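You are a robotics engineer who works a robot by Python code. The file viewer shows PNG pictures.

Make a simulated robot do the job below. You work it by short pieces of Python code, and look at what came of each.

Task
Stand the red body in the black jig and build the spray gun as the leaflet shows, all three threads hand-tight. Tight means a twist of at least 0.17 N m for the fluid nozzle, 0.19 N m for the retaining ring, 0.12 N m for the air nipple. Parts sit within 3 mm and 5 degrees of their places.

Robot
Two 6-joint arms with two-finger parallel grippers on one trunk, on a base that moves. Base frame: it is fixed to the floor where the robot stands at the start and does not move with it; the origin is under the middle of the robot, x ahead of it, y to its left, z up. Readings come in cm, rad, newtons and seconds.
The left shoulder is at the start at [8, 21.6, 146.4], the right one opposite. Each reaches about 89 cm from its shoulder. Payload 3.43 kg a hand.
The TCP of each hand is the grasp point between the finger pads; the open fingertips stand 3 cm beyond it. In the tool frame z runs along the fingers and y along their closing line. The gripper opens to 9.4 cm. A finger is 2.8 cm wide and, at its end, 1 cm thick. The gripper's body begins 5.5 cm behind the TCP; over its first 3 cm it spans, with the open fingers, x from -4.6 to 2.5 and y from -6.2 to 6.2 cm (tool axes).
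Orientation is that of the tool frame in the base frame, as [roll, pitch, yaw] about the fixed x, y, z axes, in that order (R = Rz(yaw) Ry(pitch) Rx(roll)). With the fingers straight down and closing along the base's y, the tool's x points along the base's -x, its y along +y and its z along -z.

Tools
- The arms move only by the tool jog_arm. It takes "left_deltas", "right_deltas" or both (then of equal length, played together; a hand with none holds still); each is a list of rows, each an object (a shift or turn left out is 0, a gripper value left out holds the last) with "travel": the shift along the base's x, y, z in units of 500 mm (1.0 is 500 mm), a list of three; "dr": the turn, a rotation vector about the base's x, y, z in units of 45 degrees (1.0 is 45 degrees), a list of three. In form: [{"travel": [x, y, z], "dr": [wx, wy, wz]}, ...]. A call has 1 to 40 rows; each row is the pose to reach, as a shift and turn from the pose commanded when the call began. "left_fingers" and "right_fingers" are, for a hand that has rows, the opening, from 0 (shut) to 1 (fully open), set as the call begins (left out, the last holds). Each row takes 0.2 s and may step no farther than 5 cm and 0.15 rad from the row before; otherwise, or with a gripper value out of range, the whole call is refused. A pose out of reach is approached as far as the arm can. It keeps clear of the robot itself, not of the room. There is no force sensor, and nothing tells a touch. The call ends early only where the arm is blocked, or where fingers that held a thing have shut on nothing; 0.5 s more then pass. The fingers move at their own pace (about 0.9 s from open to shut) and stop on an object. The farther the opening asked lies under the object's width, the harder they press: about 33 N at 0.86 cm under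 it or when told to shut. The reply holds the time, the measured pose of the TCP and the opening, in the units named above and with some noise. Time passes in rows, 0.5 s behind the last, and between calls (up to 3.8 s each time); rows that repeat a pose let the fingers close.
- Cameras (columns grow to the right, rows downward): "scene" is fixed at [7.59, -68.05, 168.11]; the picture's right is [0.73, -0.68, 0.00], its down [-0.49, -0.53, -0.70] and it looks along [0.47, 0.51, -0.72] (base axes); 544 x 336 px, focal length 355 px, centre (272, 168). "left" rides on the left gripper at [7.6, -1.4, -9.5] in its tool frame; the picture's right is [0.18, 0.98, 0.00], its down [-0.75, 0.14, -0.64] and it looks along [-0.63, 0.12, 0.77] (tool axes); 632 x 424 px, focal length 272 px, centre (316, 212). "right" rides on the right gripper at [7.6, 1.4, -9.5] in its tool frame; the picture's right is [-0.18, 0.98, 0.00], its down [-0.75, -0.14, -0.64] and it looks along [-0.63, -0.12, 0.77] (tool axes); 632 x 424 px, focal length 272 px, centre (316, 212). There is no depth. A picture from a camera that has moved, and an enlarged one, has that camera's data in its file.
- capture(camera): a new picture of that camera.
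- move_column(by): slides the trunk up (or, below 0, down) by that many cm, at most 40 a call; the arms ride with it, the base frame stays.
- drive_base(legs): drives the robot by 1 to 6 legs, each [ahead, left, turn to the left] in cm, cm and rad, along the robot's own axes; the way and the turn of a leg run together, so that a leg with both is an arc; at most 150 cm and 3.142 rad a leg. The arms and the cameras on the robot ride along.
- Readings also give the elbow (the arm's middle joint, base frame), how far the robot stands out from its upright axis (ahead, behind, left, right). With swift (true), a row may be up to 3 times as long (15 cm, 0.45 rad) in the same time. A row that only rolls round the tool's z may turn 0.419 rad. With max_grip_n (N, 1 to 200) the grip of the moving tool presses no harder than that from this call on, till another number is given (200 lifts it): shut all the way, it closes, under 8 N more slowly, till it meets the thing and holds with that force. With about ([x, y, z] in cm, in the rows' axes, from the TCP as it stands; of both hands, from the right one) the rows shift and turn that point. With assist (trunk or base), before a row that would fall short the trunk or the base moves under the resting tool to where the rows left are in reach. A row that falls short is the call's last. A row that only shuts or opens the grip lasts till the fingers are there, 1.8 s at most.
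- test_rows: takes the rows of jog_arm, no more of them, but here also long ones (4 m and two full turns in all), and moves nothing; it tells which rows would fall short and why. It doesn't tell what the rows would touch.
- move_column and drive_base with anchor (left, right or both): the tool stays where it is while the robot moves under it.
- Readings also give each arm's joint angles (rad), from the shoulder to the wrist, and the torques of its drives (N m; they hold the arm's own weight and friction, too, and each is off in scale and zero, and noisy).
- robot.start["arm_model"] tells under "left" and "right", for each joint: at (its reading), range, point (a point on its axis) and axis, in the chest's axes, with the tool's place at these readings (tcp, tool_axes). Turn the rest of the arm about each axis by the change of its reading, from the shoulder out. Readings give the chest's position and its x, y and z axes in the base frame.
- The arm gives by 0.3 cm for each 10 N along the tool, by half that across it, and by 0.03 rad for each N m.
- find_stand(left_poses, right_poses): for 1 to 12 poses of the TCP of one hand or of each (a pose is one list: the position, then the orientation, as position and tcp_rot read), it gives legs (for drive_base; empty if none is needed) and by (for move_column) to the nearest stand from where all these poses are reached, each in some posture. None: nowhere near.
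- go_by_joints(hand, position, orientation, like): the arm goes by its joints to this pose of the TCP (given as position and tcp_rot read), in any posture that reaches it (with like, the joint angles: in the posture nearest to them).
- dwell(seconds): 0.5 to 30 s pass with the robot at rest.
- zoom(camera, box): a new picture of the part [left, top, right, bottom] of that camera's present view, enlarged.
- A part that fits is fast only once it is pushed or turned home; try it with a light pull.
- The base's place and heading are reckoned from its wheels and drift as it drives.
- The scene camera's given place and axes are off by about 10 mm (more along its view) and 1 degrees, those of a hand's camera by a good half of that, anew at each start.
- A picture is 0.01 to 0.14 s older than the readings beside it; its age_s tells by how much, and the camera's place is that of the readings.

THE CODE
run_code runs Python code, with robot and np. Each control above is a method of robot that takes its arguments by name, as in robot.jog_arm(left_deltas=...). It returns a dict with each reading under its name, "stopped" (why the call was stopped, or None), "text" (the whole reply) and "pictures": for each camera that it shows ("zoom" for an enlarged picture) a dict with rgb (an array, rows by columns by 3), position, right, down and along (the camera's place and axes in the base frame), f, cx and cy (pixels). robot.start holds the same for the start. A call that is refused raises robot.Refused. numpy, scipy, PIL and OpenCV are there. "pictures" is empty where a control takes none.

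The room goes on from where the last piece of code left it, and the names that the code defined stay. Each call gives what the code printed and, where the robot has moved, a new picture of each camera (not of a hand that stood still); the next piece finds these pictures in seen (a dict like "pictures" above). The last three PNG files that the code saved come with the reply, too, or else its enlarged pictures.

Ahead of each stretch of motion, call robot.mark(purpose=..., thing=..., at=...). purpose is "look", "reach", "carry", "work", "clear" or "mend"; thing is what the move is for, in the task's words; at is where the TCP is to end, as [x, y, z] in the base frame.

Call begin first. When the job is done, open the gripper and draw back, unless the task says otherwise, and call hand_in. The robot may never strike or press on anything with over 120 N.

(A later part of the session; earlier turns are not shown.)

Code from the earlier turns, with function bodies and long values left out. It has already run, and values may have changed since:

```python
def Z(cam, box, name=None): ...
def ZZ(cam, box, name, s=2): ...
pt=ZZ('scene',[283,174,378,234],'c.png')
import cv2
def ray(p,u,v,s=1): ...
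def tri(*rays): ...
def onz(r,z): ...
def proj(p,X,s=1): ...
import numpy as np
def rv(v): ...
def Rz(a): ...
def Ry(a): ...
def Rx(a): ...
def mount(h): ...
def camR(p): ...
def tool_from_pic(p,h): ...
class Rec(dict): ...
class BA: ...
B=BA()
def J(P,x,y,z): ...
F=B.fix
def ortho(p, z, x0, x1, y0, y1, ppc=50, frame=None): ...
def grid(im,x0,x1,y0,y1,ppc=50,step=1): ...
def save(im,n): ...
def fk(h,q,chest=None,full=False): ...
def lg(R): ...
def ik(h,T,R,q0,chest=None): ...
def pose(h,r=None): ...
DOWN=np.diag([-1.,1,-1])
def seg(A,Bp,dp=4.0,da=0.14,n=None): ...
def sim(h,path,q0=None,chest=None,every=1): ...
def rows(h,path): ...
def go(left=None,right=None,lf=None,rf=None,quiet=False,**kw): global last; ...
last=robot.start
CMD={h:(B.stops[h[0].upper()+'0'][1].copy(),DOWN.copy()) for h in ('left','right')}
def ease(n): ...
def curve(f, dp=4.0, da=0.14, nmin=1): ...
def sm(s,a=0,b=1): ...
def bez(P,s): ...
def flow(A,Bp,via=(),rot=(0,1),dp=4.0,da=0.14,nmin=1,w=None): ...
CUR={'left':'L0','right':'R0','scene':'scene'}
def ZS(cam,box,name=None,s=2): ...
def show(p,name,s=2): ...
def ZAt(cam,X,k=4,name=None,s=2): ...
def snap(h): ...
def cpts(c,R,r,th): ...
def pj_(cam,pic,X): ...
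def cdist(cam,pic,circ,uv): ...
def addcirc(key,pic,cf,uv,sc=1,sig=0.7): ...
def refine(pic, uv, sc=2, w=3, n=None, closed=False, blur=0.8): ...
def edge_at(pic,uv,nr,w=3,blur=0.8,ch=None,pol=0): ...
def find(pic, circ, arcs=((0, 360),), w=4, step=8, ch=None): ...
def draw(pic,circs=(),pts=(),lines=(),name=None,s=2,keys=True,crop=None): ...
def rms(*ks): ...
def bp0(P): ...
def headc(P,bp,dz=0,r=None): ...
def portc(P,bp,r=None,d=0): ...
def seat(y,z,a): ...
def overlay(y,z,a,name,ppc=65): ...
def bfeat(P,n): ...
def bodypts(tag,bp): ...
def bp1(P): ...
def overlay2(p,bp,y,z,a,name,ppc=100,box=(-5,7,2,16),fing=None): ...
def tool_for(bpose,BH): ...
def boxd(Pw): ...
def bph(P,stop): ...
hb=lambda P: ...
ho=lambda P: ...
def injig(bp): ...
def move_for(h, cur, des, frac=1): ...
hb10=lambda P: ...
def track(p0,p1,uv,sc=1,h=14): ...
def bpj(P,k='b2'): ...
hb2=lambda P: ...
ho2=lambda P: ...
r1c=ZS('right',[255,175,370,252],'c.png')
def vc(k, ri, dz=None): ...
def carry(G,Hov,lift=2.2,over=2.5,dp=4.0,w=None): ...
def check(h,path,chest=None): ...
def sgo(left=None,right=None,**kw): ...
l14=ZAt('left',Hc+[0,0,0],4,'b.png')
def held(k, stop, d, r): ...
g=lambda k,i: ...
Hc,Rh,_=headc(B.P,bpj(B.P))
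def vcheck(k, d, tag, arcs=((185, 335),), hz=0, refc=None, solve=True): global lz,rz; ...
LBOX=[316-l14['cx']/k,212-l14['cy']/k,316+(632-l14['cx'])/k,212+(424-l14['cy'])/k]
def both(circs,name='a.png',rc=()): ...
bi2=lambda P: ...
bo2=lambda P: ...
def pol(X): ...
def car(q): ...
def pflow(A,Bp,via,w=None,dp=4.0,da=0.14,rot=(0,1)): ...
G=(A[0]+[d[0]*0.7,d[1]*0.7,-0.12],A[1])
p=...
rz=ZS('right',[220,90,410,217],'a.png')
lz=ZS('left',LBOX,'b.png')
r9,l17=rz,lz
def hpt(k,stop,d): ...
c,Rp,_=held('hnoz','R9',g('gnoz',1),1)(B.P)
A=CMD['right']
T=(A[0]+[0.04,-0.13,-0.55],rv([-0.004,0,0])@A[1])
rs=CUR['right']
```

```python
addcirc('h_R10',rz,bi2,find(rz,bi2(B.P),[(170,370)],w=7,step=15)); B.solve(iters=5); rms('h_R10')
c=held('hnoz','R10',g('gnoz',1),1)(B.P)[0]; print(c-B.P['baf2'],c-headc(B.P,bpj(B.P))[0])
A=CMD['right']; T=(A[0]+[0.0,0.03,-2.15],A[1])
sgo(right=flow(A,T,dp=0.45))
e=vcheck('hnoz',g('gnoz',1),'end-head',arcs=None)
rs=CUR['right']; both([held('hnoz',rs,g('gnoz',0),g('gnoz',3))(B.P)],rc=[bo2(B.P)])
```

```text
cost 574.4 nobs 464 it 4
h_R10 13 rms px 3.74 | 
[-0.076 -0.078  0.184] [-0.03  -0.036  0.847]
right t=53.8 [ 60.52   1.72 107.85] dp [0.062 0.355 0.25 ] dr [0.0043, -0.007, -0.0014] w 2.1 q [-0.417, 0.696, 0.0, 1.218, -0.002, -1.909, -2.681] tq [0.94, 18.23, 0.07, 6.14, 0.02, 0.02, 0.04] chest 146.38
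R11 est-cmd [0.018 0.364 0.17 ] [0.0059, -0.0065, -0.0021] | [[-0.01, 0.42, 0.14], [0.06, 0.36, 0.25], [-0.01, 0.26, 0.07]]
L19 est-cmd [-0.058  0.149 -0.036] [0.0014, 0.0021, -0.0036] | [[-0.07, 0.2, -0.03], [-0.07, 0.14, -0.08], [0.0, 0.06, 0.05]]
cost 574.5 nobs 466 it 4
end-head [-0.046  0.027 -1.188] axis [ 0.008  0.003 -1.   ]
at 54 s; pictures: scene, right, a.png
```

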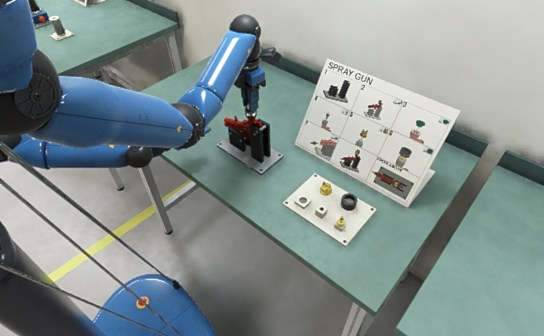

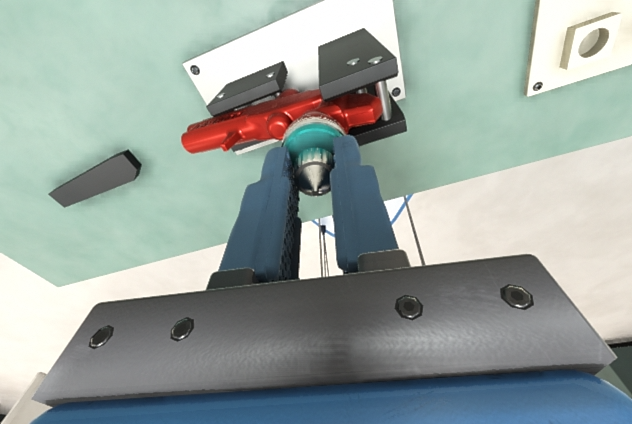

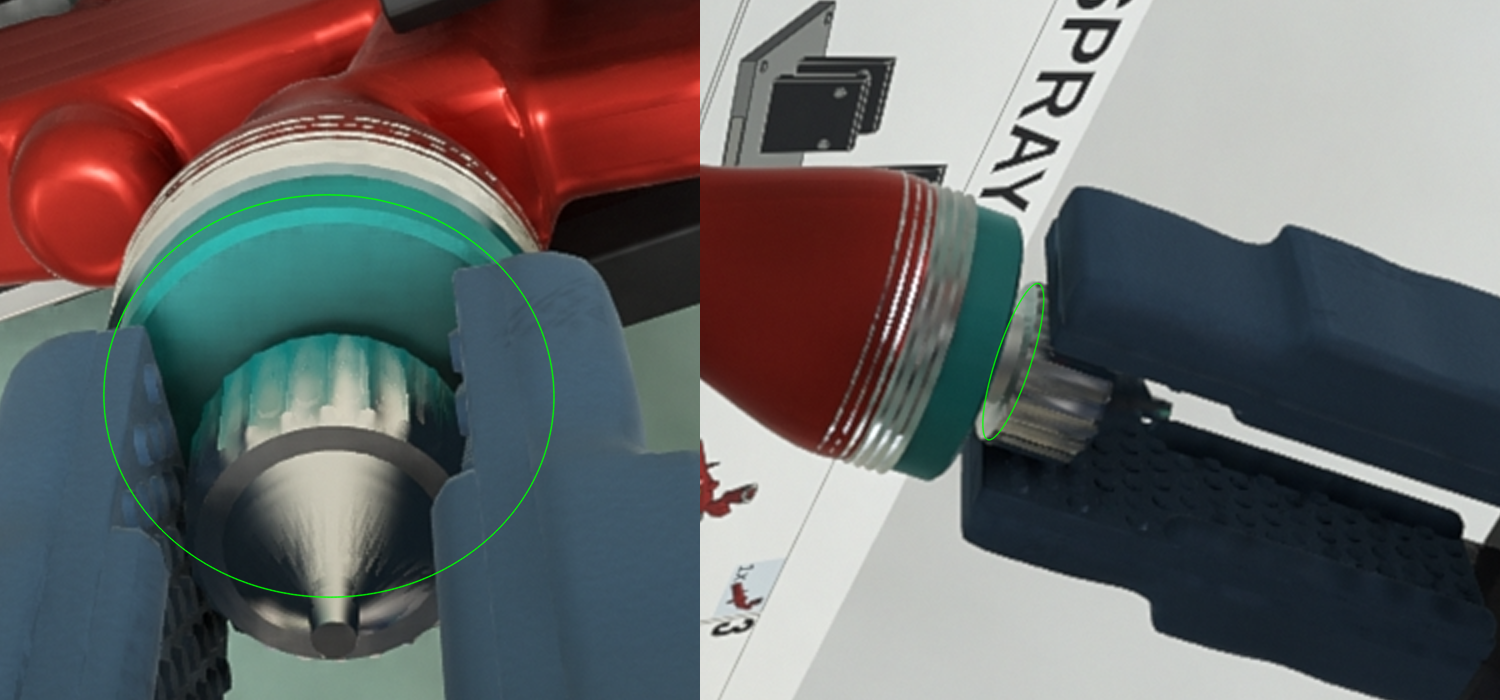

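```python
del B.extra['h_R10']; B.solve(iters=5)
def turn(A,ang,dz=0,off=(0,0,0),shift=(0,0,0),step=0.3):
    n=int(np.ceil(abs(ang)/step)); 
    while np.diff(np.r_[0,ease(n)]).max()*abs(ang)>step*1.001: n+=1
    c=A[0]+A[1]@np.array(off,float); out=[]
    for s in ease(n):
        Q=Rz(ang*s); out.append((c+Q@(A[0]-c)+np.array(shift)*min(1,4*s)+[0,0,dz*s],Q@A[1]))
    return out
def side(name=None,ppc=130,zr=(-2,4.5),w=2.6):
    # upright side view of the head from the left camera, anchored on the jig's pin
    global lz
    lz=ZS('left',LBOX); q=track(l14,lz,(160,696),2,20); f=dict(F(l14)); f['rgb']=lz['rgb']; f['cx']+=(q[0]-160)/2; f['cy']+=(q[1]-696)/2
    d=H0-f['position']; d[2]=0; d/=np.linalg.norm(d); u=np.cross(d,[0,0,1])
    a=(np.arange(int(2*w*ppc))+.5)/ppc-w; z=zr[1]-(np.arange(int((zr[1]-zr[0])*ppc))+.5)/ppc; Aa,Zz=np.meshgrid(a,z)
    uv=proj(f,H0+Aa.reshape(-1,1)*u+Zz.reshape(-1,1)*[0,0,1]).astype(np.float32).reshape(Aa.shape+(2,))
    im=cv2.remap(lz['rgb'],uv[...,0],uv[...,1],cv2.INTER_CUBIC)
    for zt in np.arange(np.ceil(zr[0]),zr[1],0.5):
        v=int((zr[1]-zt)*ppc); cv2.line(im,(0,v),(25,v),(0,0,255),1); cv2.line(im,(int(w*ppc)-6,v),(int(w*ppc)+6,v),(0,255,0),1); cv2.putText(im,'%g'%zt,(2,v-2),0,0.45,(0,0,255),1)
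    if name: save(im,name)
    return im
H0=headc(B.P,bpj(B.P))[0].copy(); im0=side()
robot.mark(purpose='work',thing='fluid nozzle',at=(H0+[0,0,3.75]).tolist())
p=turn(CMD['right'],-5.5,-0.15,off=(-0.09,0,0),shift=(0.08,0,0))
sgo(right=p)
im1=side(); save(np.hstack([im0,im1]),'a.png'); rz=ZS('right',[220,90,410,217],'b.png',1)
```

```text
cost 354.9 nobs 466 it 4
right t=58.3 [ 60.54   1.77 107.63] dp [0.025 0.341 0.18 ] dr [0.0037, 0.0009, -0.0016] w 2.1 q [-0.419, 0.702, 0.0, 1.204, 0.0, -1.904, 2.82] tq [-0.01, 18.43, -0.15, 6.07, 0.09, 0.17, 0.03] chest 146.38
at 58 s; pictures: scene, right, a.png, b.png
```

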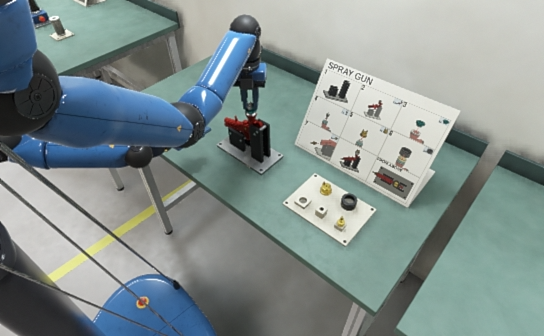

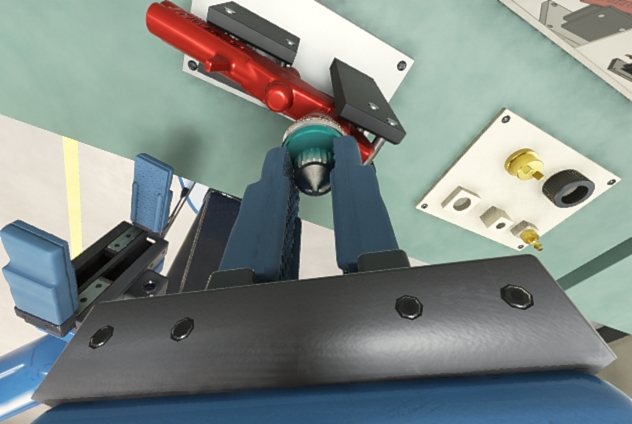

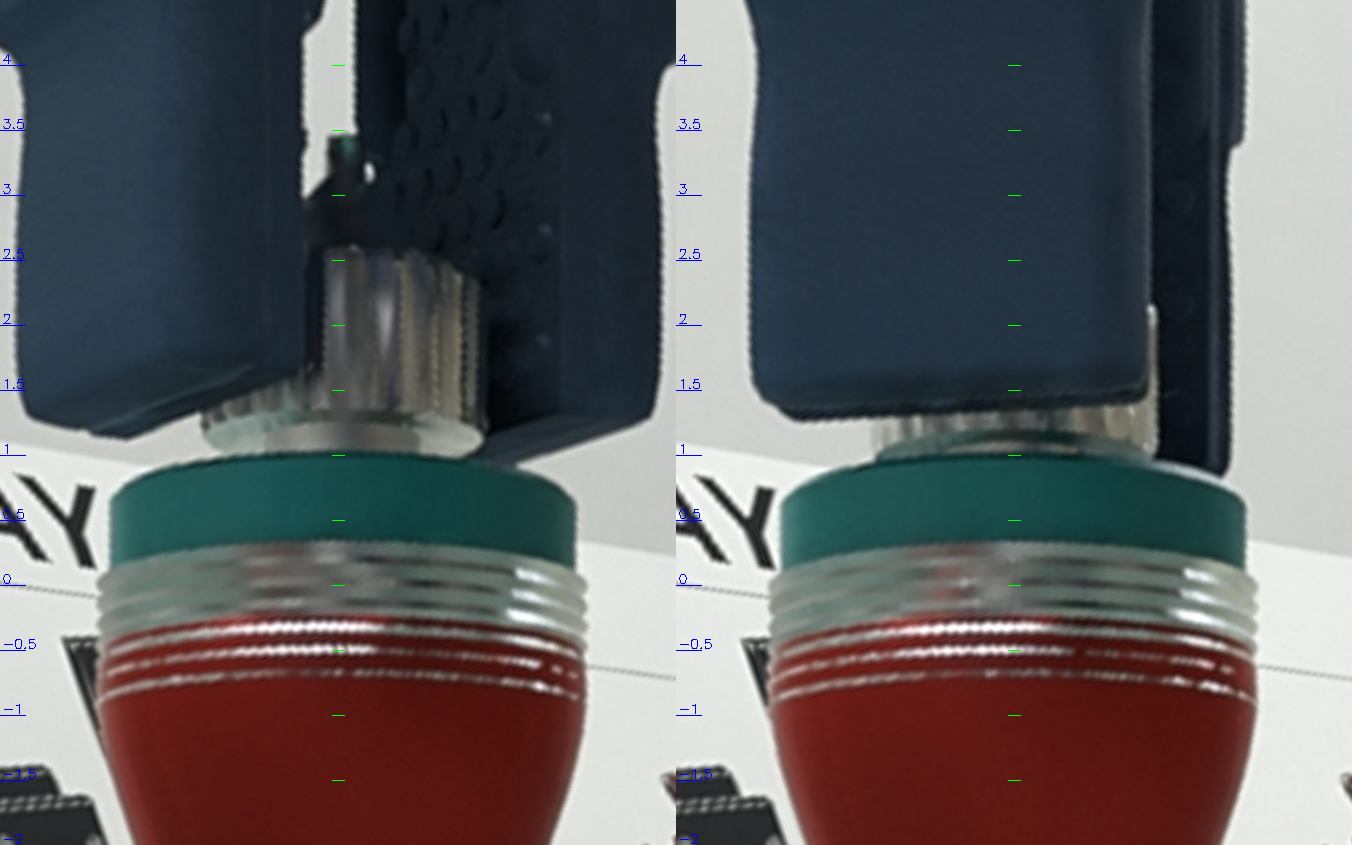

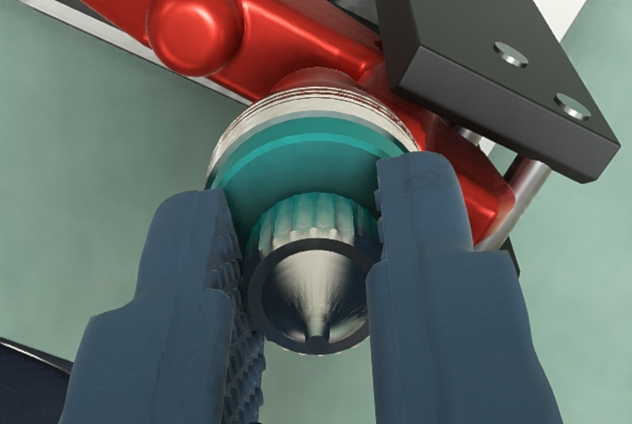

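```python
A=CMD['right']; cen=A[0]+A[1]@np.array([-0.09,0,0])
def rewind(ang,op,dz=0,shift=(0,0,0)):
    A=CMD['right']; go(right=[A],rf=op,quiet=True)
    sgo(right=turn(A,ang,0,shift=np.array(shift)+[0,0,dz],step=0.41))
rewind(5.65,3.1,0.25,cen-A[0])
ia=side(); ra=ZS('right',[220,90,410,217])
go(right=[CMD['right']],rf=0)
sgo(right=turn(CMD['right'],-5.65,-0.15))
ib=side(); rb=ZS('right',[220,90,410,217]); save(np.hstack([ia,ib]),'a.png'); save(np.hstack([ra['rgb'],rb['rgb']]),'b.png')
```

```text
right t=63.0 [ 60.68   1.65 107.72] dp [0.232 0.282 0.02 ] dr [0.0013, 0.0013, -0.0004] w 3.07 q [-0.417, 0.705, 0.0, 1.204, -0.003, -1.913, -2.833] tq [0.64, 20.42, 0.32, 6.52, 0.14, 0.22, -0.04] chest 146.37
right t=64.1 [ 60.55   1.76 107.8 ] dp [0.102 0.392 0.1  ] dr [0.0047, -0.0003, 0.0006] w 2.09 q [-0.417, 0.702, 0.0, 1.211, 0.0, -1.909, -2.834] tq [0.89, 18.76, 0.34, 6.96, -0.04, -0.22, 0.04] chest 146.46
right t=68.7 [ 60.6    1.85 107.47] dp [ 0.152  0.482 -0.08 ] dr [0.0029, -0.0011, -0.0026] w 2.09 q [-0.417, 0.702, 0.0, 1.208, 0.0, -1.906, 2.819] tq [1.96, 19.55, 0.42, 6.41, -0.32, 0.03, 0.07] chest 146.46
at 69 s; pictures: scene, a.png, b.png
```

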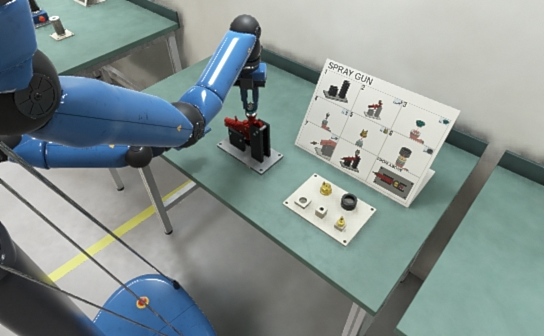

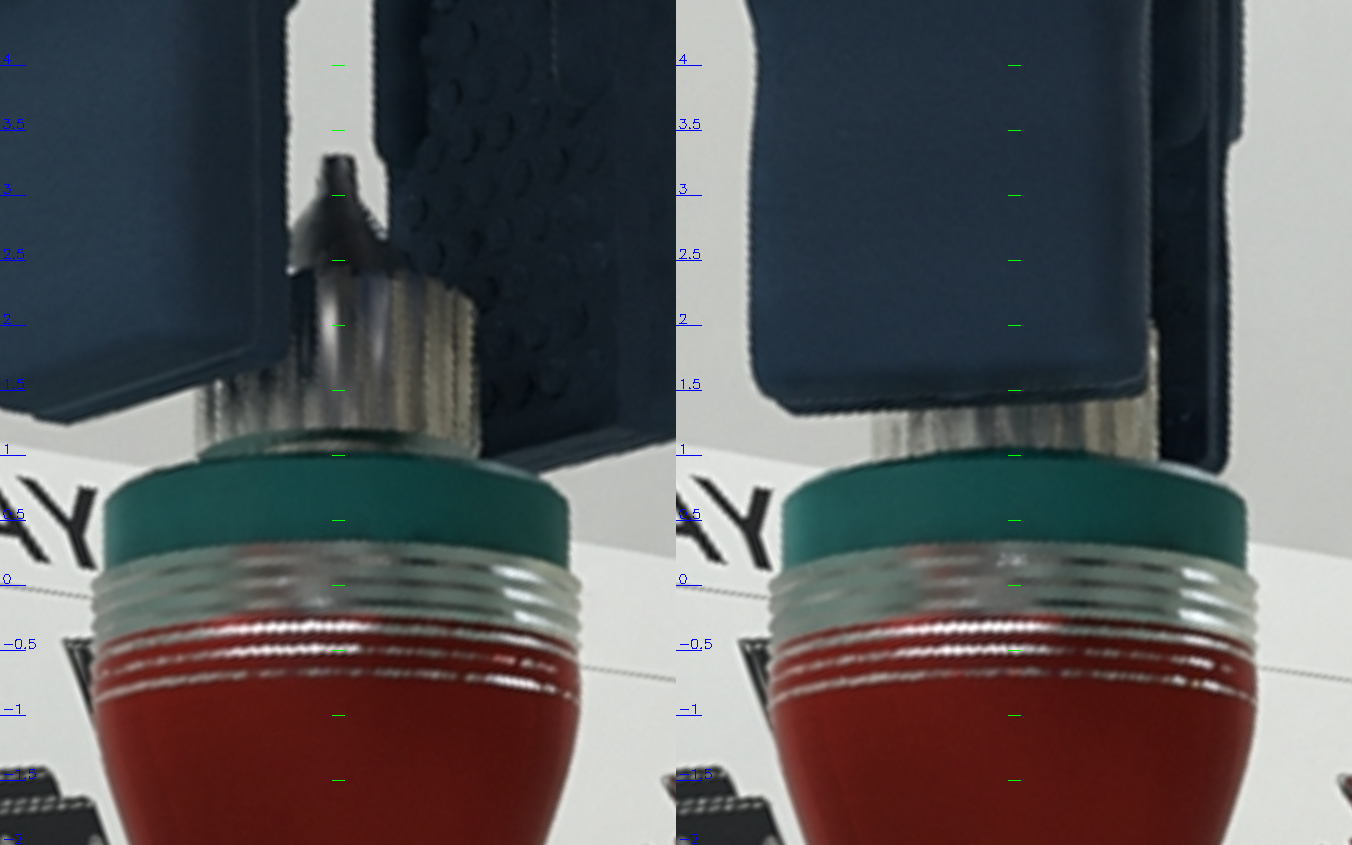

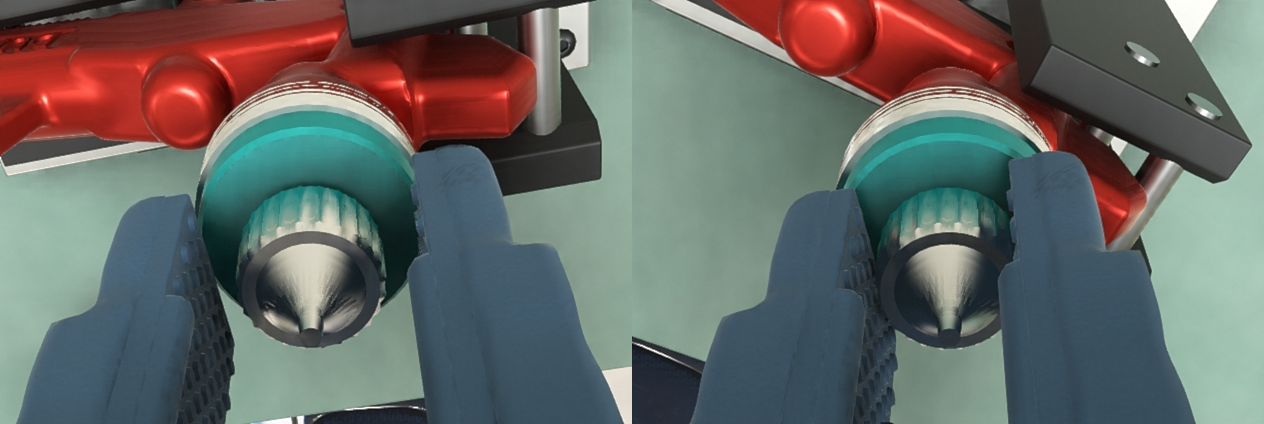

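```python
rewind(5.65,3.1,0.0,(-0.03,0.06,0))
ia=side()
go(right=[CMD['right']],rf=0,max_grip_n=12); ra=ZS('right',[220,90,410,217])
sgo(right=turn(CMD['right'],-5.65,-0.15))
ib=side(); rb=ZS('right',[220,90,410,217]); save(np.hstack([ia,ib]),'a.png'); save(np.hstack([ra['rgb'],rb['rgb']]),'b.png')
```

```text
right t=73.2 [ 60.53   1.66 107.51] dp [ 0.112  0.232 -0.04 ] dr [0.0004, 0.0002, 0.0036] w 3.09 q [-0.419, 0.703, 0.0, 1.203, -0.003, -1.906, -2.838] tq [0.03, 20.39, 0.24, 6.71, 0.11, 0.15, -0.03] chest 146.46
right t=75.7 [ 60.51   1.66 107.51] dp [ 0.092  0.232 -0.04 ] dr [0.0025, -0.0006, -0.0004] w 2.12 q [-0.419, 0.7, 0.0, 1.21, -0.002, -1.909, -2.831] tq [0.14, 22.14, 0.25, 8.21, 0.08, -0.01, -0.01] chest 146.46
right t=80.8 [ 60.55   1.71 107.54] dp [0.132 0.282 0.14 ] dr [-0.0026, 0.0019, -0.0006] w 2.12 q [-0.421, 0.702, 0.0, 1.204, -0.003, -1.909, 2.819] tq [-0.35, 21.88, 0.2, 8.14, 0.11, 0.09, 0.0] chest 146.46
at 81 s; pictures: scene, a.png, b.png
```

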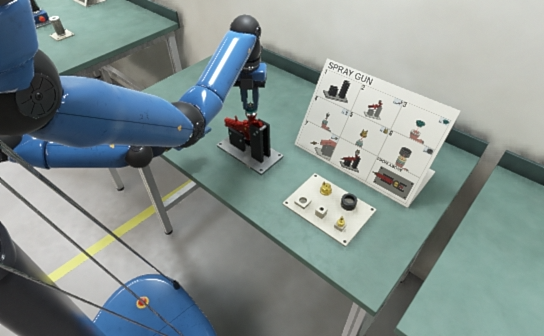

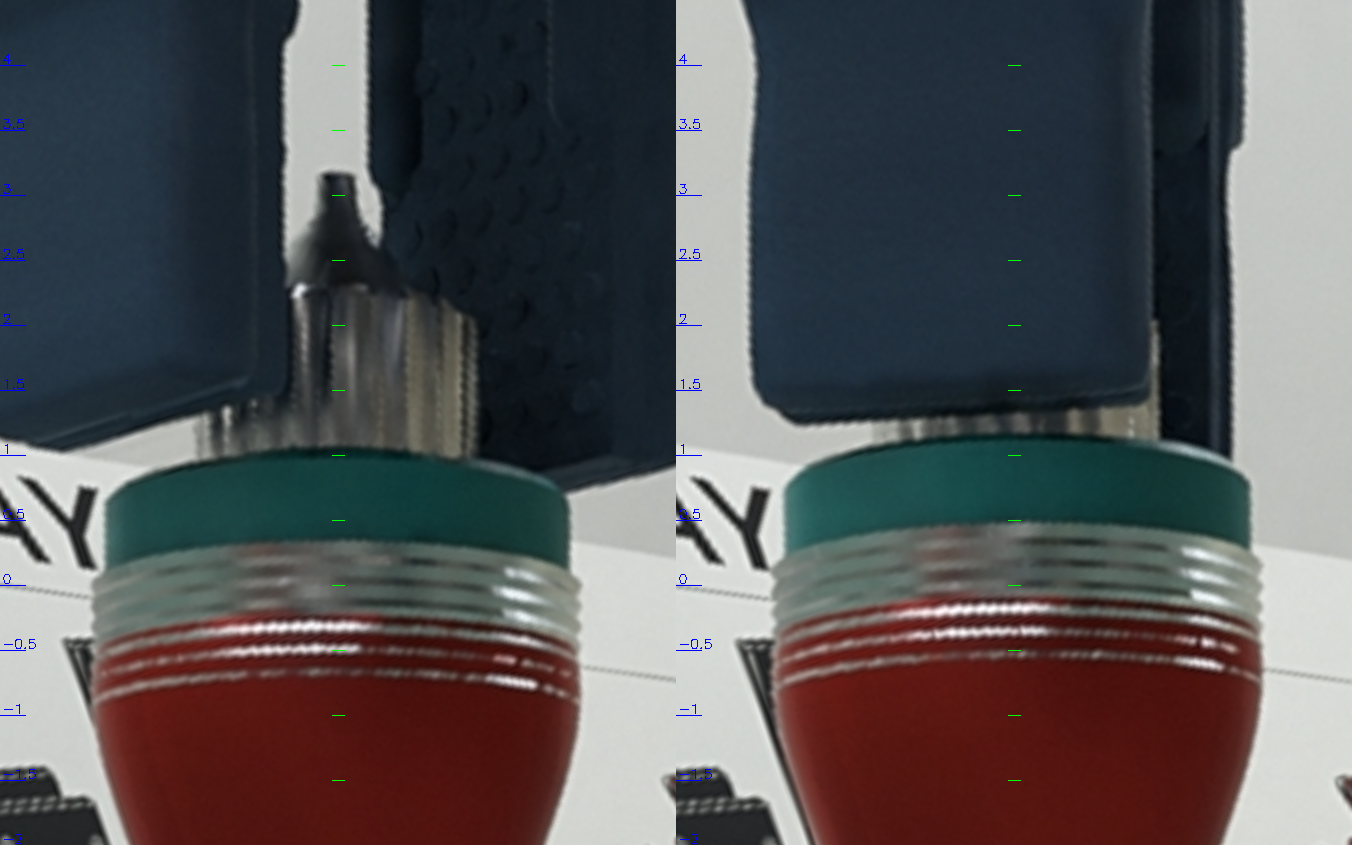

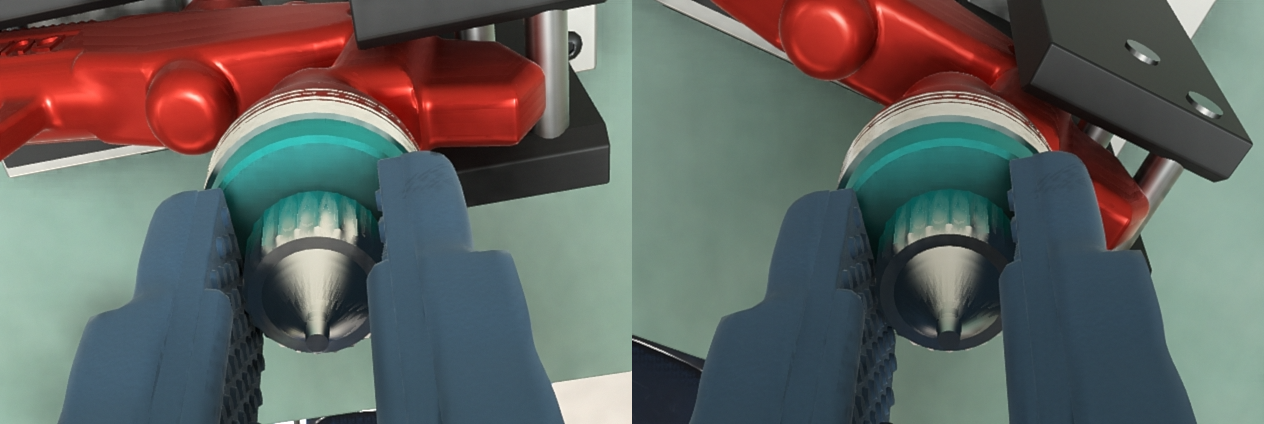

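```python
A=CMD['right']; go(right=[(A[0]+[0,0,-0.25],A[1])]); i0=side(zr=(-1,3.6),w=2.2,ppc=110)
rewind(5.65,3.1,0.2)
ia=side(zr=(-1,3.6),w=2.2,ppc=110)
go(right=[CMD['right']],rf=0); ra=ZS('right',[262,135,368,206])
sgo(right=turn(CMD['right'],-3.0,-0.08,shift=(0,0,-0.12)))
ib=side(zr=(-1,3.6),w=2.2,ppc=110); rb=ZS('right',[262,135,368,206]); save(np.hstack([i0,ia,ib]),'a.png'); save(np.hstack([ra['rgb'],rb['rgb']]),'b.png')
```

```text
right t=81.9 [ 60.58   1.64 107.49] dp [0.162 0.212 0.34 ] dr [0.0003, 0.0032, 0.0014] w 2.12 q [-0.419, 0.702, 0.0, 1.201, -0.002, -1.902, 2.817] tq [1.39, 18.07, 0.34, 5.82, -0.03, -0.06, 0.01] chest 146.47
right t=87.1 [ 60.45   1.64 107.42] dp [0.032 0.212 0.07 ] dr [0.0019, 0.0044, -0.0004] w 3.12 q [-0.419, 0.702, 0.0, 1.203, -0.002, -1.908, -2.833] tq [0.01, 20.32, 0.28, 6.81, 0.05, 0.08, -0.08] chest 146.46
right t=88.6 [ 60.46   1.65 107.45] dp [0.042 0.222 0.1  ] dr [0.0007, 0.0063, 0.0006] w 2.12 q [-0.417, 0.703, 0.0, 1.201, 0.0, -1.908, -2.834] tq [0.45, 19.96, 0.4, 6.84, 0.21, 0.12, 0.05] chest 146.46
right t=91.4 [ 60.57   1.72 107.31] dp [0.152 0.292 0.16 ] dr [-0.0073, -0.002, -0.0004] w 2.12 q [-0.419, 0.698, 0.0, 1.201, -0.002, -1.901, 0.169] tq [0.1, 19.82, 0.12, 6.64, 0.32, 0.05, 0.08] chest 146.46
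at 91 s; pictures: scene, right, a.png, b.png
```

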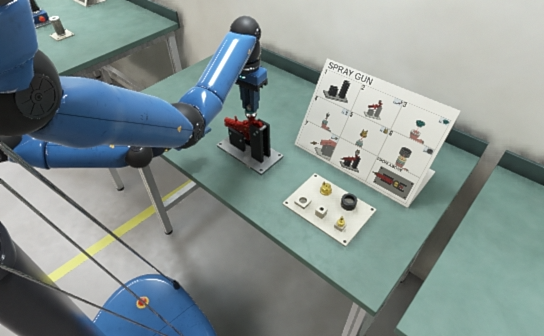

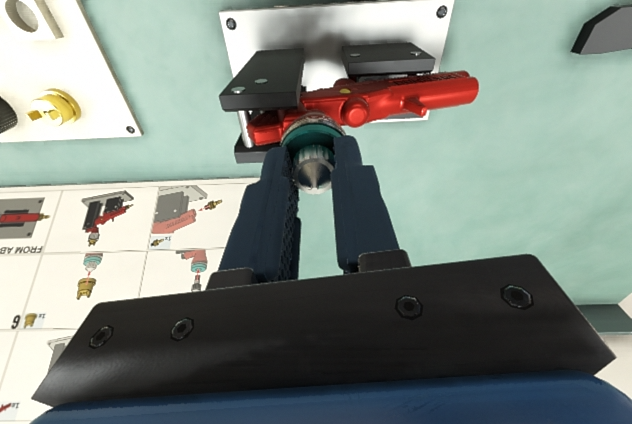

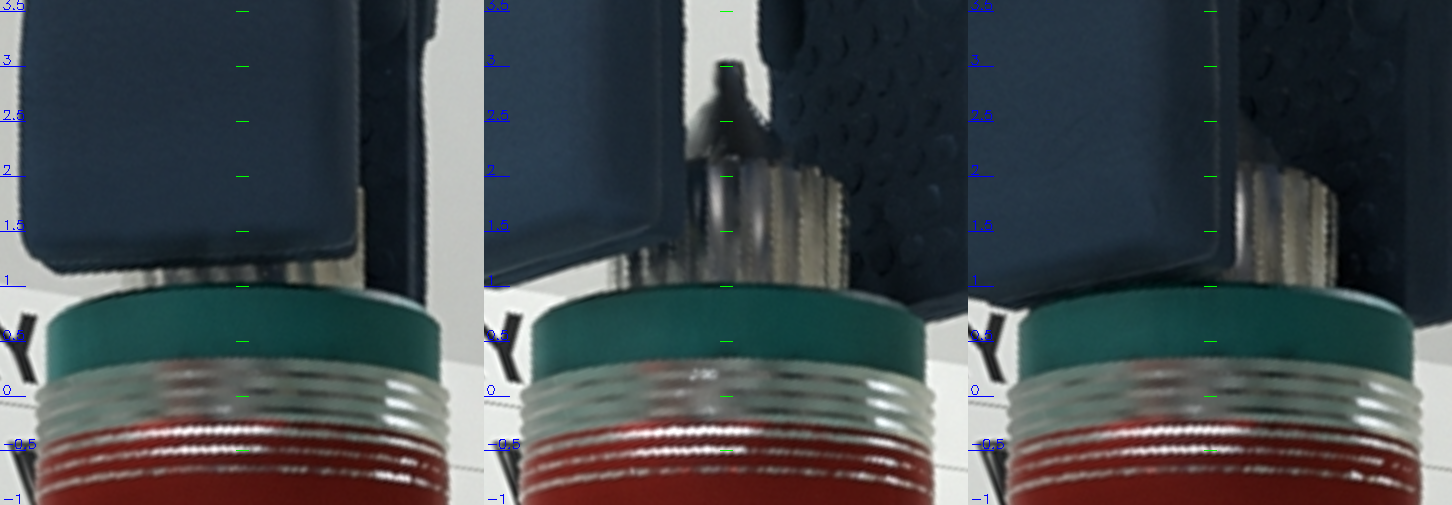

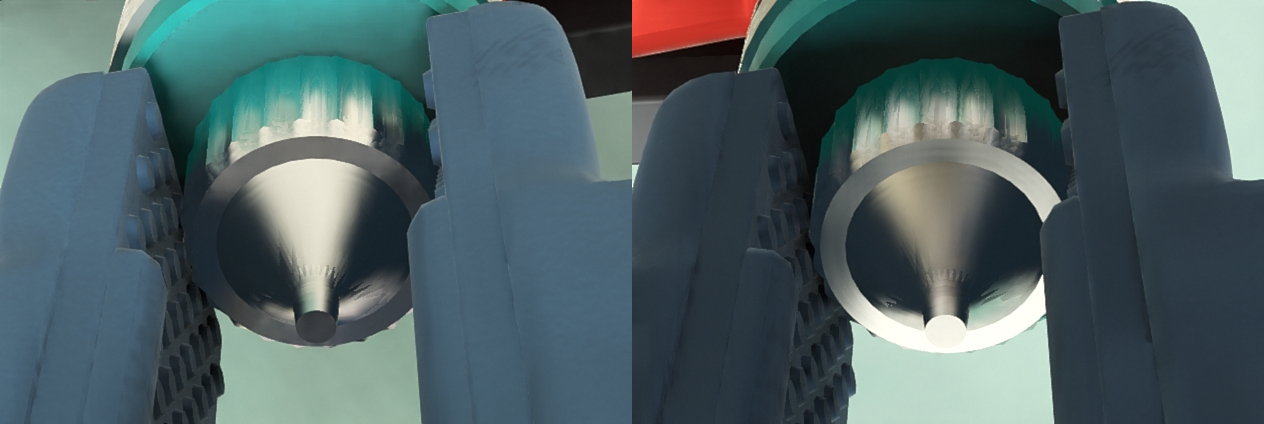

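```python
ims=[rb['rgb'][30:230,160:460]]
for i in range(3):
    sgo(right=turn(CMD['right'],-0.4,-0.012,step=0.2))
    ims.append(ZS('right',[262,135,368,206])['rgb'][30:230,160:460])
    if last['right_joint torques'][6]>0.14: break
save(cv2.resize(np.vstack(ims),None,fx=1.6,fy=1.6,interpolation=cv2.INTER_CUBIC),'a.png')
```

```text
right t=92.1 [ 60.6    1.69 107.28] dp [0.182 0.262 0.142] dr [-0.0034, 0.0003, 0.0014] w 2.13 q [-0.419, 0.7, 0.0, 1.199, -0.002, -1.899, 0.565] tq [-1.24, 19.13, 0.55, 6.9, 0.47, -0.03, 0.05] chest 146.53
right t=93.0 [ 60.41   1.75 107.23] dp [-0.008  0.322  0.104] dr [-0.0032, -0.0006, 0.0004] w 2.12 q [-0.419, 0.695, 0.0, 1.208, 0.0, -1.899, 0.969] tq [0.26, 19.72, -0.02, 7.18, 0.21, 0.29, 0.15] chest 146.53
at 93 s; pictures: scene, right, a.png
```

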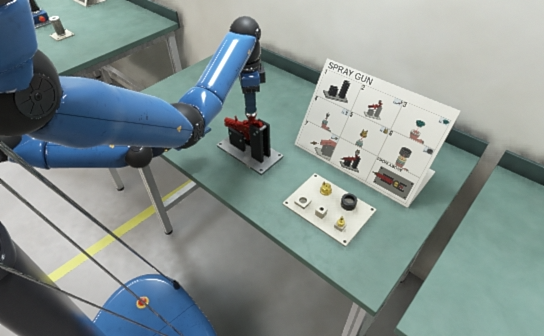

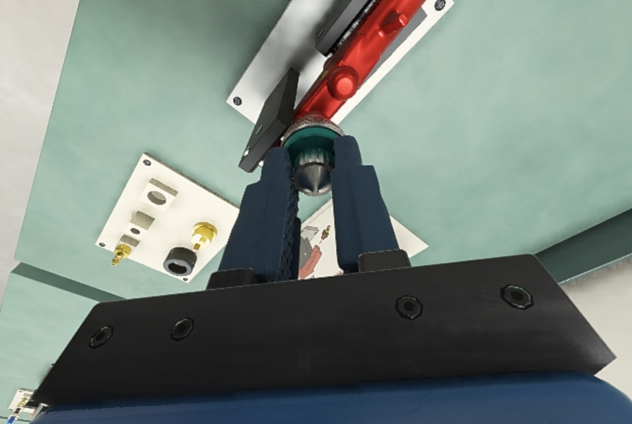

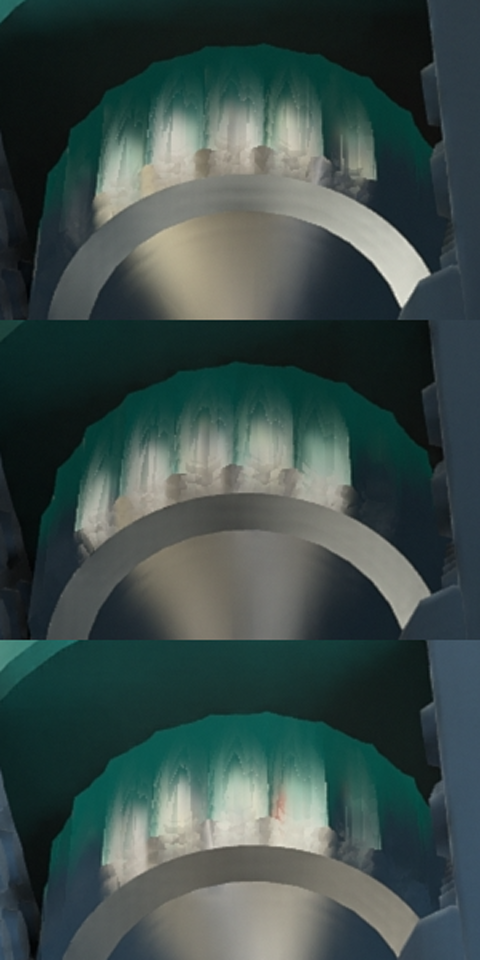

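```python
ims=[ims[-1]]
go(right=[CMD['right']],rf=0,max_grip_n=24)
for i in range(3):
    sgo(right=turn(CMD['right'],-0.07,0,step=0.04))
    ims.append(ZS('right',[262,135,368,206])['rgb'][30:230,160:460])
    if last['right_joint torques'][6]>0.38: break
save(cv2.resize(np.vstack([i[:130] for i in ims]),None,fx=2,fy=2,interpolation=cv2.INTER_CUBIC),'a.png')
```

```text
right t=93.8 [ 60.42   1.75 107.23] dp [0.002 0.322 0.104] dr [-0.0021, 0.0011, 0.0004] w 2.11 q [-0.419, 0.696, 0.0, 1.204, 0.0, -1.899, 0.969] tq [0.16, 19.94, 0.23, 6.45, 0.23, 0.06, -0.01] chest 146.53
right t=94.5 [ 60.45   1.75 107.23] dp [0.032 0.322 0.104] dr [-0.0046, -0.0006, 0.0084] w 2.12 q [-0.419, 0.698, 0.0, 1.203, 0.0, -1.899, 1.031] tq [0.49, 19.78, 0.24, 6.61, 0.14, 0.12, 0.15] chest 146.53
right t=95.1 [ 60.5    1.71 107.18] dp [0.082 0.282 0.054] dr [-0.0051, 0.0026, 0.0064] w 2.12 q [-0.419, 0.7, 0.0, 1.199, -0.002, -1.901, 1.103] tq [0.3, 20.8, 0.28, 7.19, 0.14, 0.04, 0.22] chest 146.53
right t=95.7 [ 60.47   1.73 107.18] dp [0.052 0.302 0.054] dr [-0.0018, 0.0001, 0.0084] w 2.12 q [-0.419, 0.696, 0.0, 1.206, -0.002, -1.899, 1.169] tq [-0.22, 20.77, 0.13, 7.85, 0.28, 0.2, 0.23] chest 146.53
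at 96 s; pictures: scene, right, a.png
```

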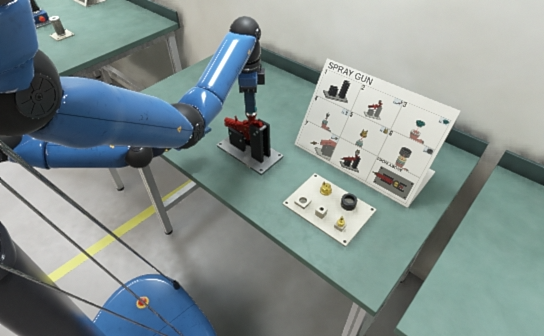

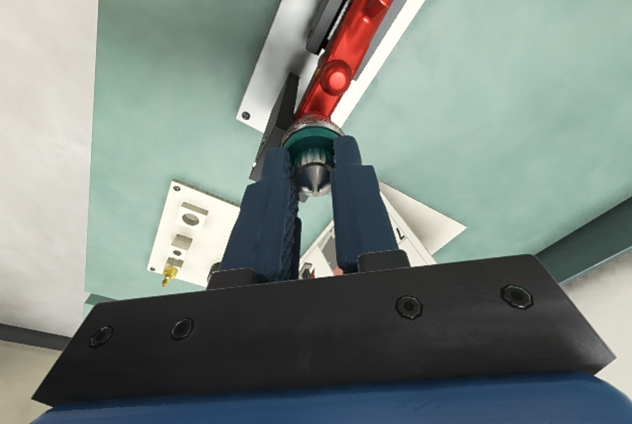

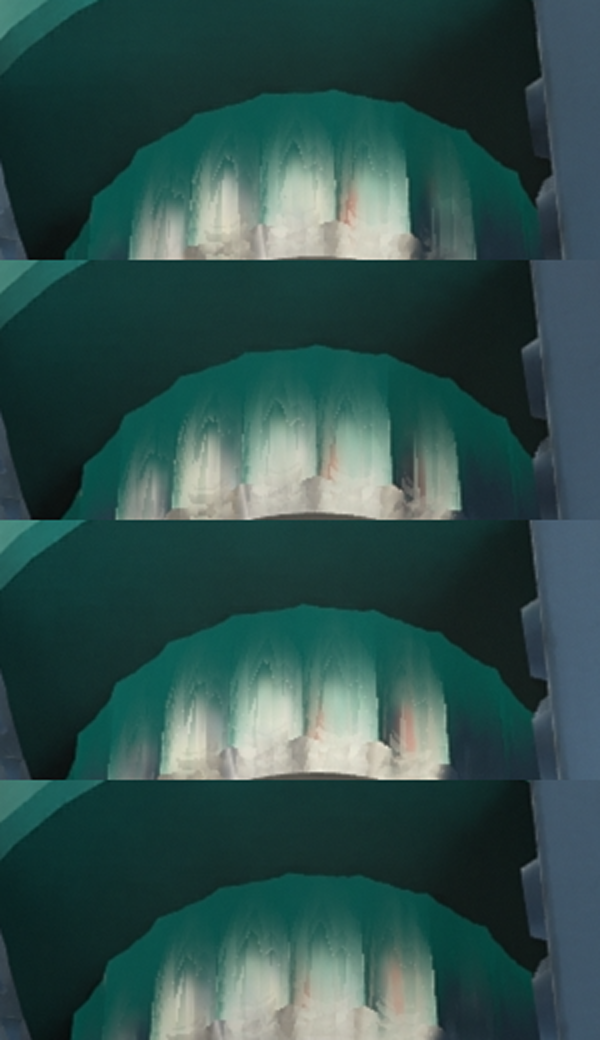

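```python
ims=[ims[-1]]
A=CMD['right']
sgo(right=[A,A]+turn(A,-0.18,-0.04,step=0.06),rf=0,max_grip_n=33)
ims.append(ZS('right',[262,135,368,206])['rgb'][30:230,160:460]); snap('right')
save(cv2.resize(np.vstack([i[:130] for i in ims]),None,fx=2,fy=2,interpolation=cv2.INTER_CUBIC),'a.png')
# air cap geometry
B.par('cap',[*B.P['p_caph'],0.28,1.38,1.78,-2.4])
B.extra['caph']=lambda P:(P['cap'][:3]-P['p_caph'])/0.005
addcirc('cap_h',r1c,vc('cap',3),find(r1c,vc('cap',3)(B.P),w=4,step=30))
addcirc('cap_t',r1c,vc('cap',4),refine(r1c,[(456,505),(475,462),(520,422),(575,400),(630,395),(690,402),(745,427),(560,648),(600,656),(640,658),(690,651),(740,633)],w=2))
addcirc('cap_b',r1c,vc('cap',5,6),refine(r1c,[(420,290),(445,242),(490,200),(555,167),(630,155),(705,166),(770,197),(818,240),(846,290)],w=3))
B.solve(iters=6); B.show('cap','ring'); rms('cap_h','cap_t','cap_b')
zc=B.P['cap'][2]
h1=onz(ray(F(r1c),537,518,2),zc); h2=onz(ray(F(r1c),697,481,2),zc); h3=onz(ray(F(r1c),455,536,2),zc); h4=onz(ray(F(r1c),782,461,2),zc)
print(h1,h2,h3,h4,'horn yaw',np.degrees(np.arctan2(-(h2-h1)[0],(h2-h1)[1])),np.degrees(np.arctan2(-(h4-h3)[0],(h4-h3)[1])))
print('horn top',tri(ray(F(pt),467,90,2),ray(F(r1c),768,603,2)),tri(ray(F(pt),537,130,2),ray(F(r1c),490,663,2)))
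```

```text
right t=97.0 [ 60.5    1.75 107.18] dp [0.082 0.322 0.094] dr [-0.0026, -0.0002, 0.0074] w 2.06 q [-0.419, 0.698, 0.0, 1.201, -0.002, -1.897, 1.351] tq [0.87, 20.23, 0.55, 7.21, 0.15, 0.31, 0.19] chest 146.53
R12 est-cmd [0.018 0.337 0.094] [-0.0036, 0.0, 0.0078] | [[-0.07, 0.36, -0.02], [0.08, 0.32, 0.09], [0.07, 0.31, 0.32]]
cost 356.9 nobs 466 it 5
cap [65.478, -25.8795, 88.2492, 0.2886, 1.3471, 1.7868, -2.3719] +- [0.0573, 0.0192, 0.0638, 0.0045, 0.0069, 0.0114, 0.0219]
ring [66.3877, -33.8073, 88.5278, 1.4935, 2.2743, -0.0978] +- [0.0285, 0.0209, 0.035, 0.009, 0.0136, 0.0217]
cap_h 12 rms px 0.08 | cap_t 12 rms px 0.31 | cap_b 9 rms px 0.10 | 
[ 65.206 -26.546  88.249] [ 65.063 -25.294  88.249] [ 65.271 -27.196  88.249] [ 64.985 -24.639  88.249] horn yaw 6.505022787895412 6.369549509032419
horn top (array([ 65.267, -24.833,  89.396]), [0.03059180992297125, 0.03059180992299584]) (array([ 65.63 , -26.965,  89.273]), [0.015228074548429145, 0.015228074548432547])
at 97 s; pictures: scene, right, a.png
```

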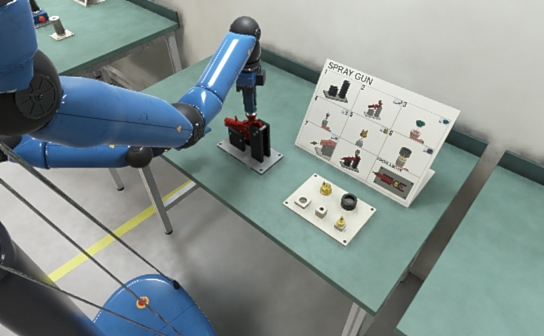

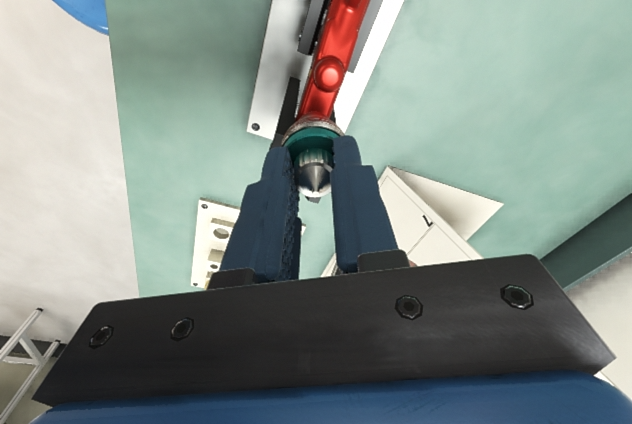

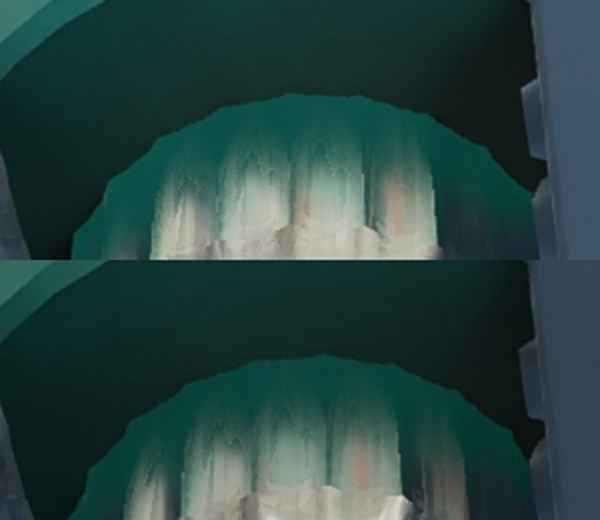

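```python
ims=[ims[-1]]
for i in range(4):
    sgo(right=turn(CMD['right'],-0.1,-0.01,step=0.05))
    ims.append(ZS('right',[262,135,368,206])['rgb'][30:230,160:460])
    if last['right_joint torques'][6]>0.36: break
save(cv2.resize(np.vstack([i[30:130] for i in ims]),None,fx=2,fy=2,interpolation=cv2.INTER_CUBIC),'a.png')
```

```text
right t=97.6 [ 60.53   1.72 107.17] dp [0.112 0.292 0.094] dr [-0.0069, 0.0035, 0.0074] w 2.06 q [-0.421, 0.702, 0.0, 1.196, -0.003, -1.899, 1.45] tq [0.0, 19.29, 0.07, 6.91, 0.21, 0.19, 0.12] chest 146.53
right t=98.2 [ 60.52   1.72 107.17] dp [0.102 0.292 0.104] dr [-0.0029, 0.0035, 0.0134] w 2.05 q [-0.419, 0.7, 0.0, 1.197, -0.002, -1.897, 1.545] tq [0.57, 19.28, 0.19, 6.56, 0.18, 0.25, 0.25] chest 146.53
right t=98.9 [ 60.55   1.66 107.17] dp [0.132 0.232 0.114] dr [-0.001, 0.0022, 0.0124] w 2.05 q [-0.417, 0.7, 0.0, 1.196, 0.0, -1.895, 1.644] tq [0.63, 19.17, 0.2, 6.02, 0.12, 0.01, 0.27] chest 146.54
right t=99.8 [ 60.56   1.68 107.18] dp [0.142 0.252 0.134] dr [-0.0027, 0.0061, 0.0054] w 2.06 q [-0.417, 0.702, 0.0, 1.192, -0.002, -1.897, 1.751] tq [-0.92, 18.73, 0.69, 6.08, 0.58, 0.41, 0.16] chest 146.42
at 100 s; pictures: scene, right, a.png
```

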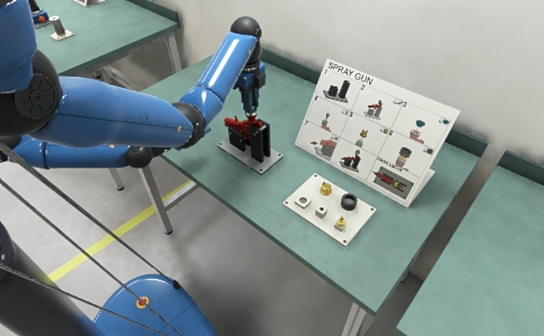

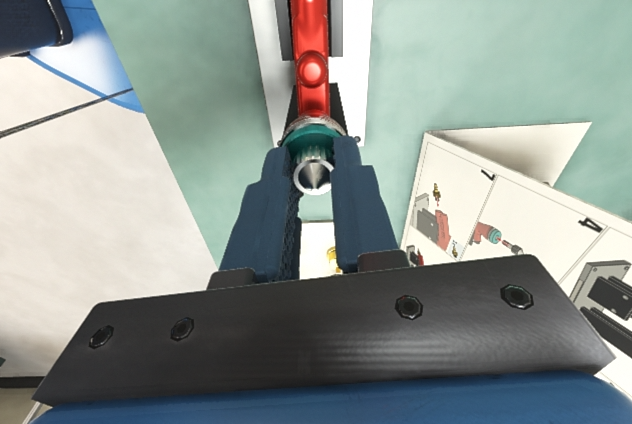

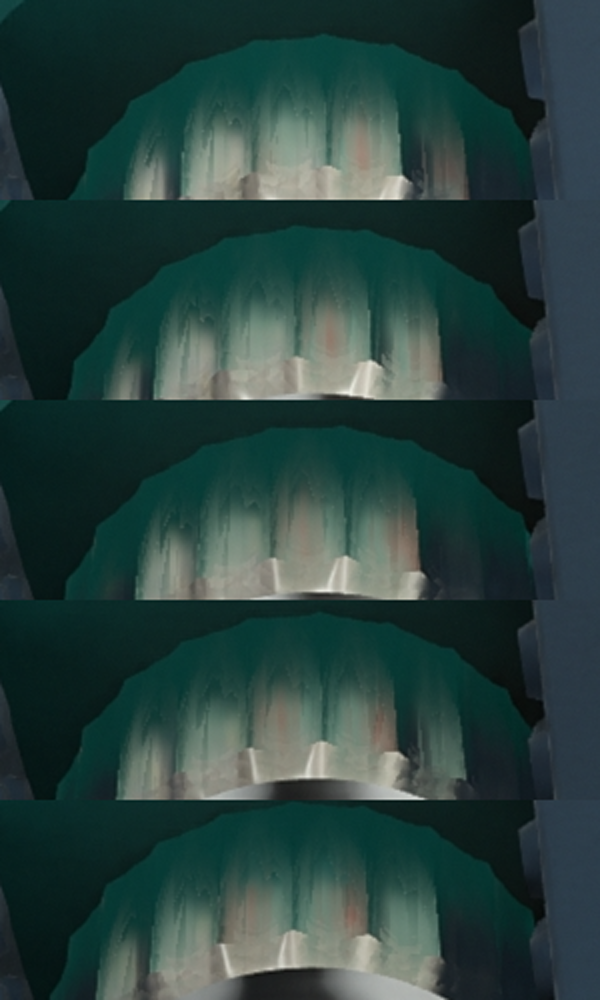

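```python
C=B.P['cap'][:3].copy(); q0=last['right_joint angles']
for tilt in (0,6,10,14):
    Rc=Rz(np.radians(6.4))@Ry(-np.radians(tilt))@DOWN
    # grip point 0.55 under the cap's top, at tool z 2.35
    g0=C+[0,0,-0.55]-Rc[:,2]*2.35
    out=[]
    for X in (g0,g0-C+H0+[0,0,0.66+2.37+2.75],g0-C+H0+[0,0,0.66+2.37]):
        q,e,m=ik('right',X,Rc,q0); out.append((round(q[3],2),round(float(m),3),round(float(e),4)))
    print(tilt,g0,out)
RG=B.P['ring'][:3].copy()
for dz in (0,-2,-3,-4,-5): q,e,m=ik('right',RG+[0,0,1.5],DOWN,q0,[0.06,-0.1,146.4+dz]); print(dz,q,e,m)
```

```text
0 [ 65.478 -25.88   90.049] [(np.float64(0.43), 0.396, 0.0), (np.float64(1.26), 0.017, 0.0), (np.float64(1.21), 0.086, 0.0)]
6 [ 65.234 -25.907  90.036] [(np.float64(0.74), 0.704, 0.0), (np.float64(1.38), 0.062, 0.0), (np.float64(1.34), 0.131, 0.0)]
10 [ 65.072 -25.925  90.014] [(np.float64(0.86), 0.741, 0.0), (np.float64(1.45), 0.1, 0.0), (np.float64(1.41), 0.169, 0.0)]
14 [ 64.913 -25.943  89.979] [(np.float64(0.95), 0.777, 0.0), (np.float64(1.52), 0.143, 0.0), (np.float64(1.47), 0.213, 0.0)]
0 [ 0.205  1.007  0.     0.047  0.    -1.053 -0.205] 0.04400958619118552 0.012001174715700946
-2 [ 0.205  1.038  0.     0.033  0.    -1.069 -0.205] 0.005947464740778721 -0.001953750321475045
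-3 [ 0.205  0.875  0.     0.409  0.    -1.285 -0.205] 3.607131483743792e-06 0.37438362880971815
-4 [ 0.205  0.835  0.     0.523  0.    -1.358 -0.205] 1.514196484078159e-07 0.487728877268528
-5 [ 0.205  0.811  0.     0.602  0.    -1.414 -0.205] 5.652322447016984e-06 0.5675790580552749
at 100 s; pictures: none, as the robot has not moved
```

```python
OFF=np.array([0.12,0.27,0.08])
Rc=Rz(np.radians(6.4))@Ry(-np.radians(10))@DOWN
gc=C+[0,0,-0.55]-Rc[:,2]*2.35
A=CMD['right']; A1=(A[0]+[0,0,2.7],A[1]); Hv=(gc+[0,0,2.6]-OFF,Rc)
a,b=pol(A1[0]),pol(Hv[0])
p=[(A[0]+[0,0,1.2],A[1]),A1]+pflow(A1,Hv,[[a[0]*0.75+b[0]*0.25,57.5,111],[b[0]*0.85+a[0]*0.15,57.5,104],b+[0,0,5]],rot=(0,0.92))
print(len(p),check('right',p))
robot.mark(purpose='clear',thing='fluid nozzle',at=A1[0].tolist())
go(right=[A],rf=4.2,quiet=True)
robot.mark(purpose='reach',thing='air cap',at=gc.tolist())
sgo(right=p)
snap('right'); rc1=ZS('right',[220,80,410,207]); 
draw(rc1,circs=[vc('cap',3)(B.P),vc('cap',4)(B.P)],name='a.png'); side('b.png');
```

```text
16 (np.float64(0.04550021321457698), np.float64(7.064040290260239e-06), array([ 0.093,  0.552,  0.   ,  0.983,  0.036, -1.365, -0.209]))
right t=104.4 [ 64.99 -25.7   92.38] dp [ 0.038  0.495 -0.154] dr [-0.0028, 0.0022, -0.0016] w 4.17 q [0.084, 0.548, 0.0, 0.986, 0.033, -1.368, -0.199] tq [0.49, 17.42, 0.41, 7.44, 0.14, 0.11, 0.03] chest 146.34
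R13 est-cmd [-0.039  0.527 -0.194] [-0.0022, 0.0034, -0.0006] | [[-0.06, 0.59, -0.21], [0.04, 0.5, -0.15], [-0.15, 0.47, -0.24]]
at 104 s; pictures: scene, right, a.png, b.png
```

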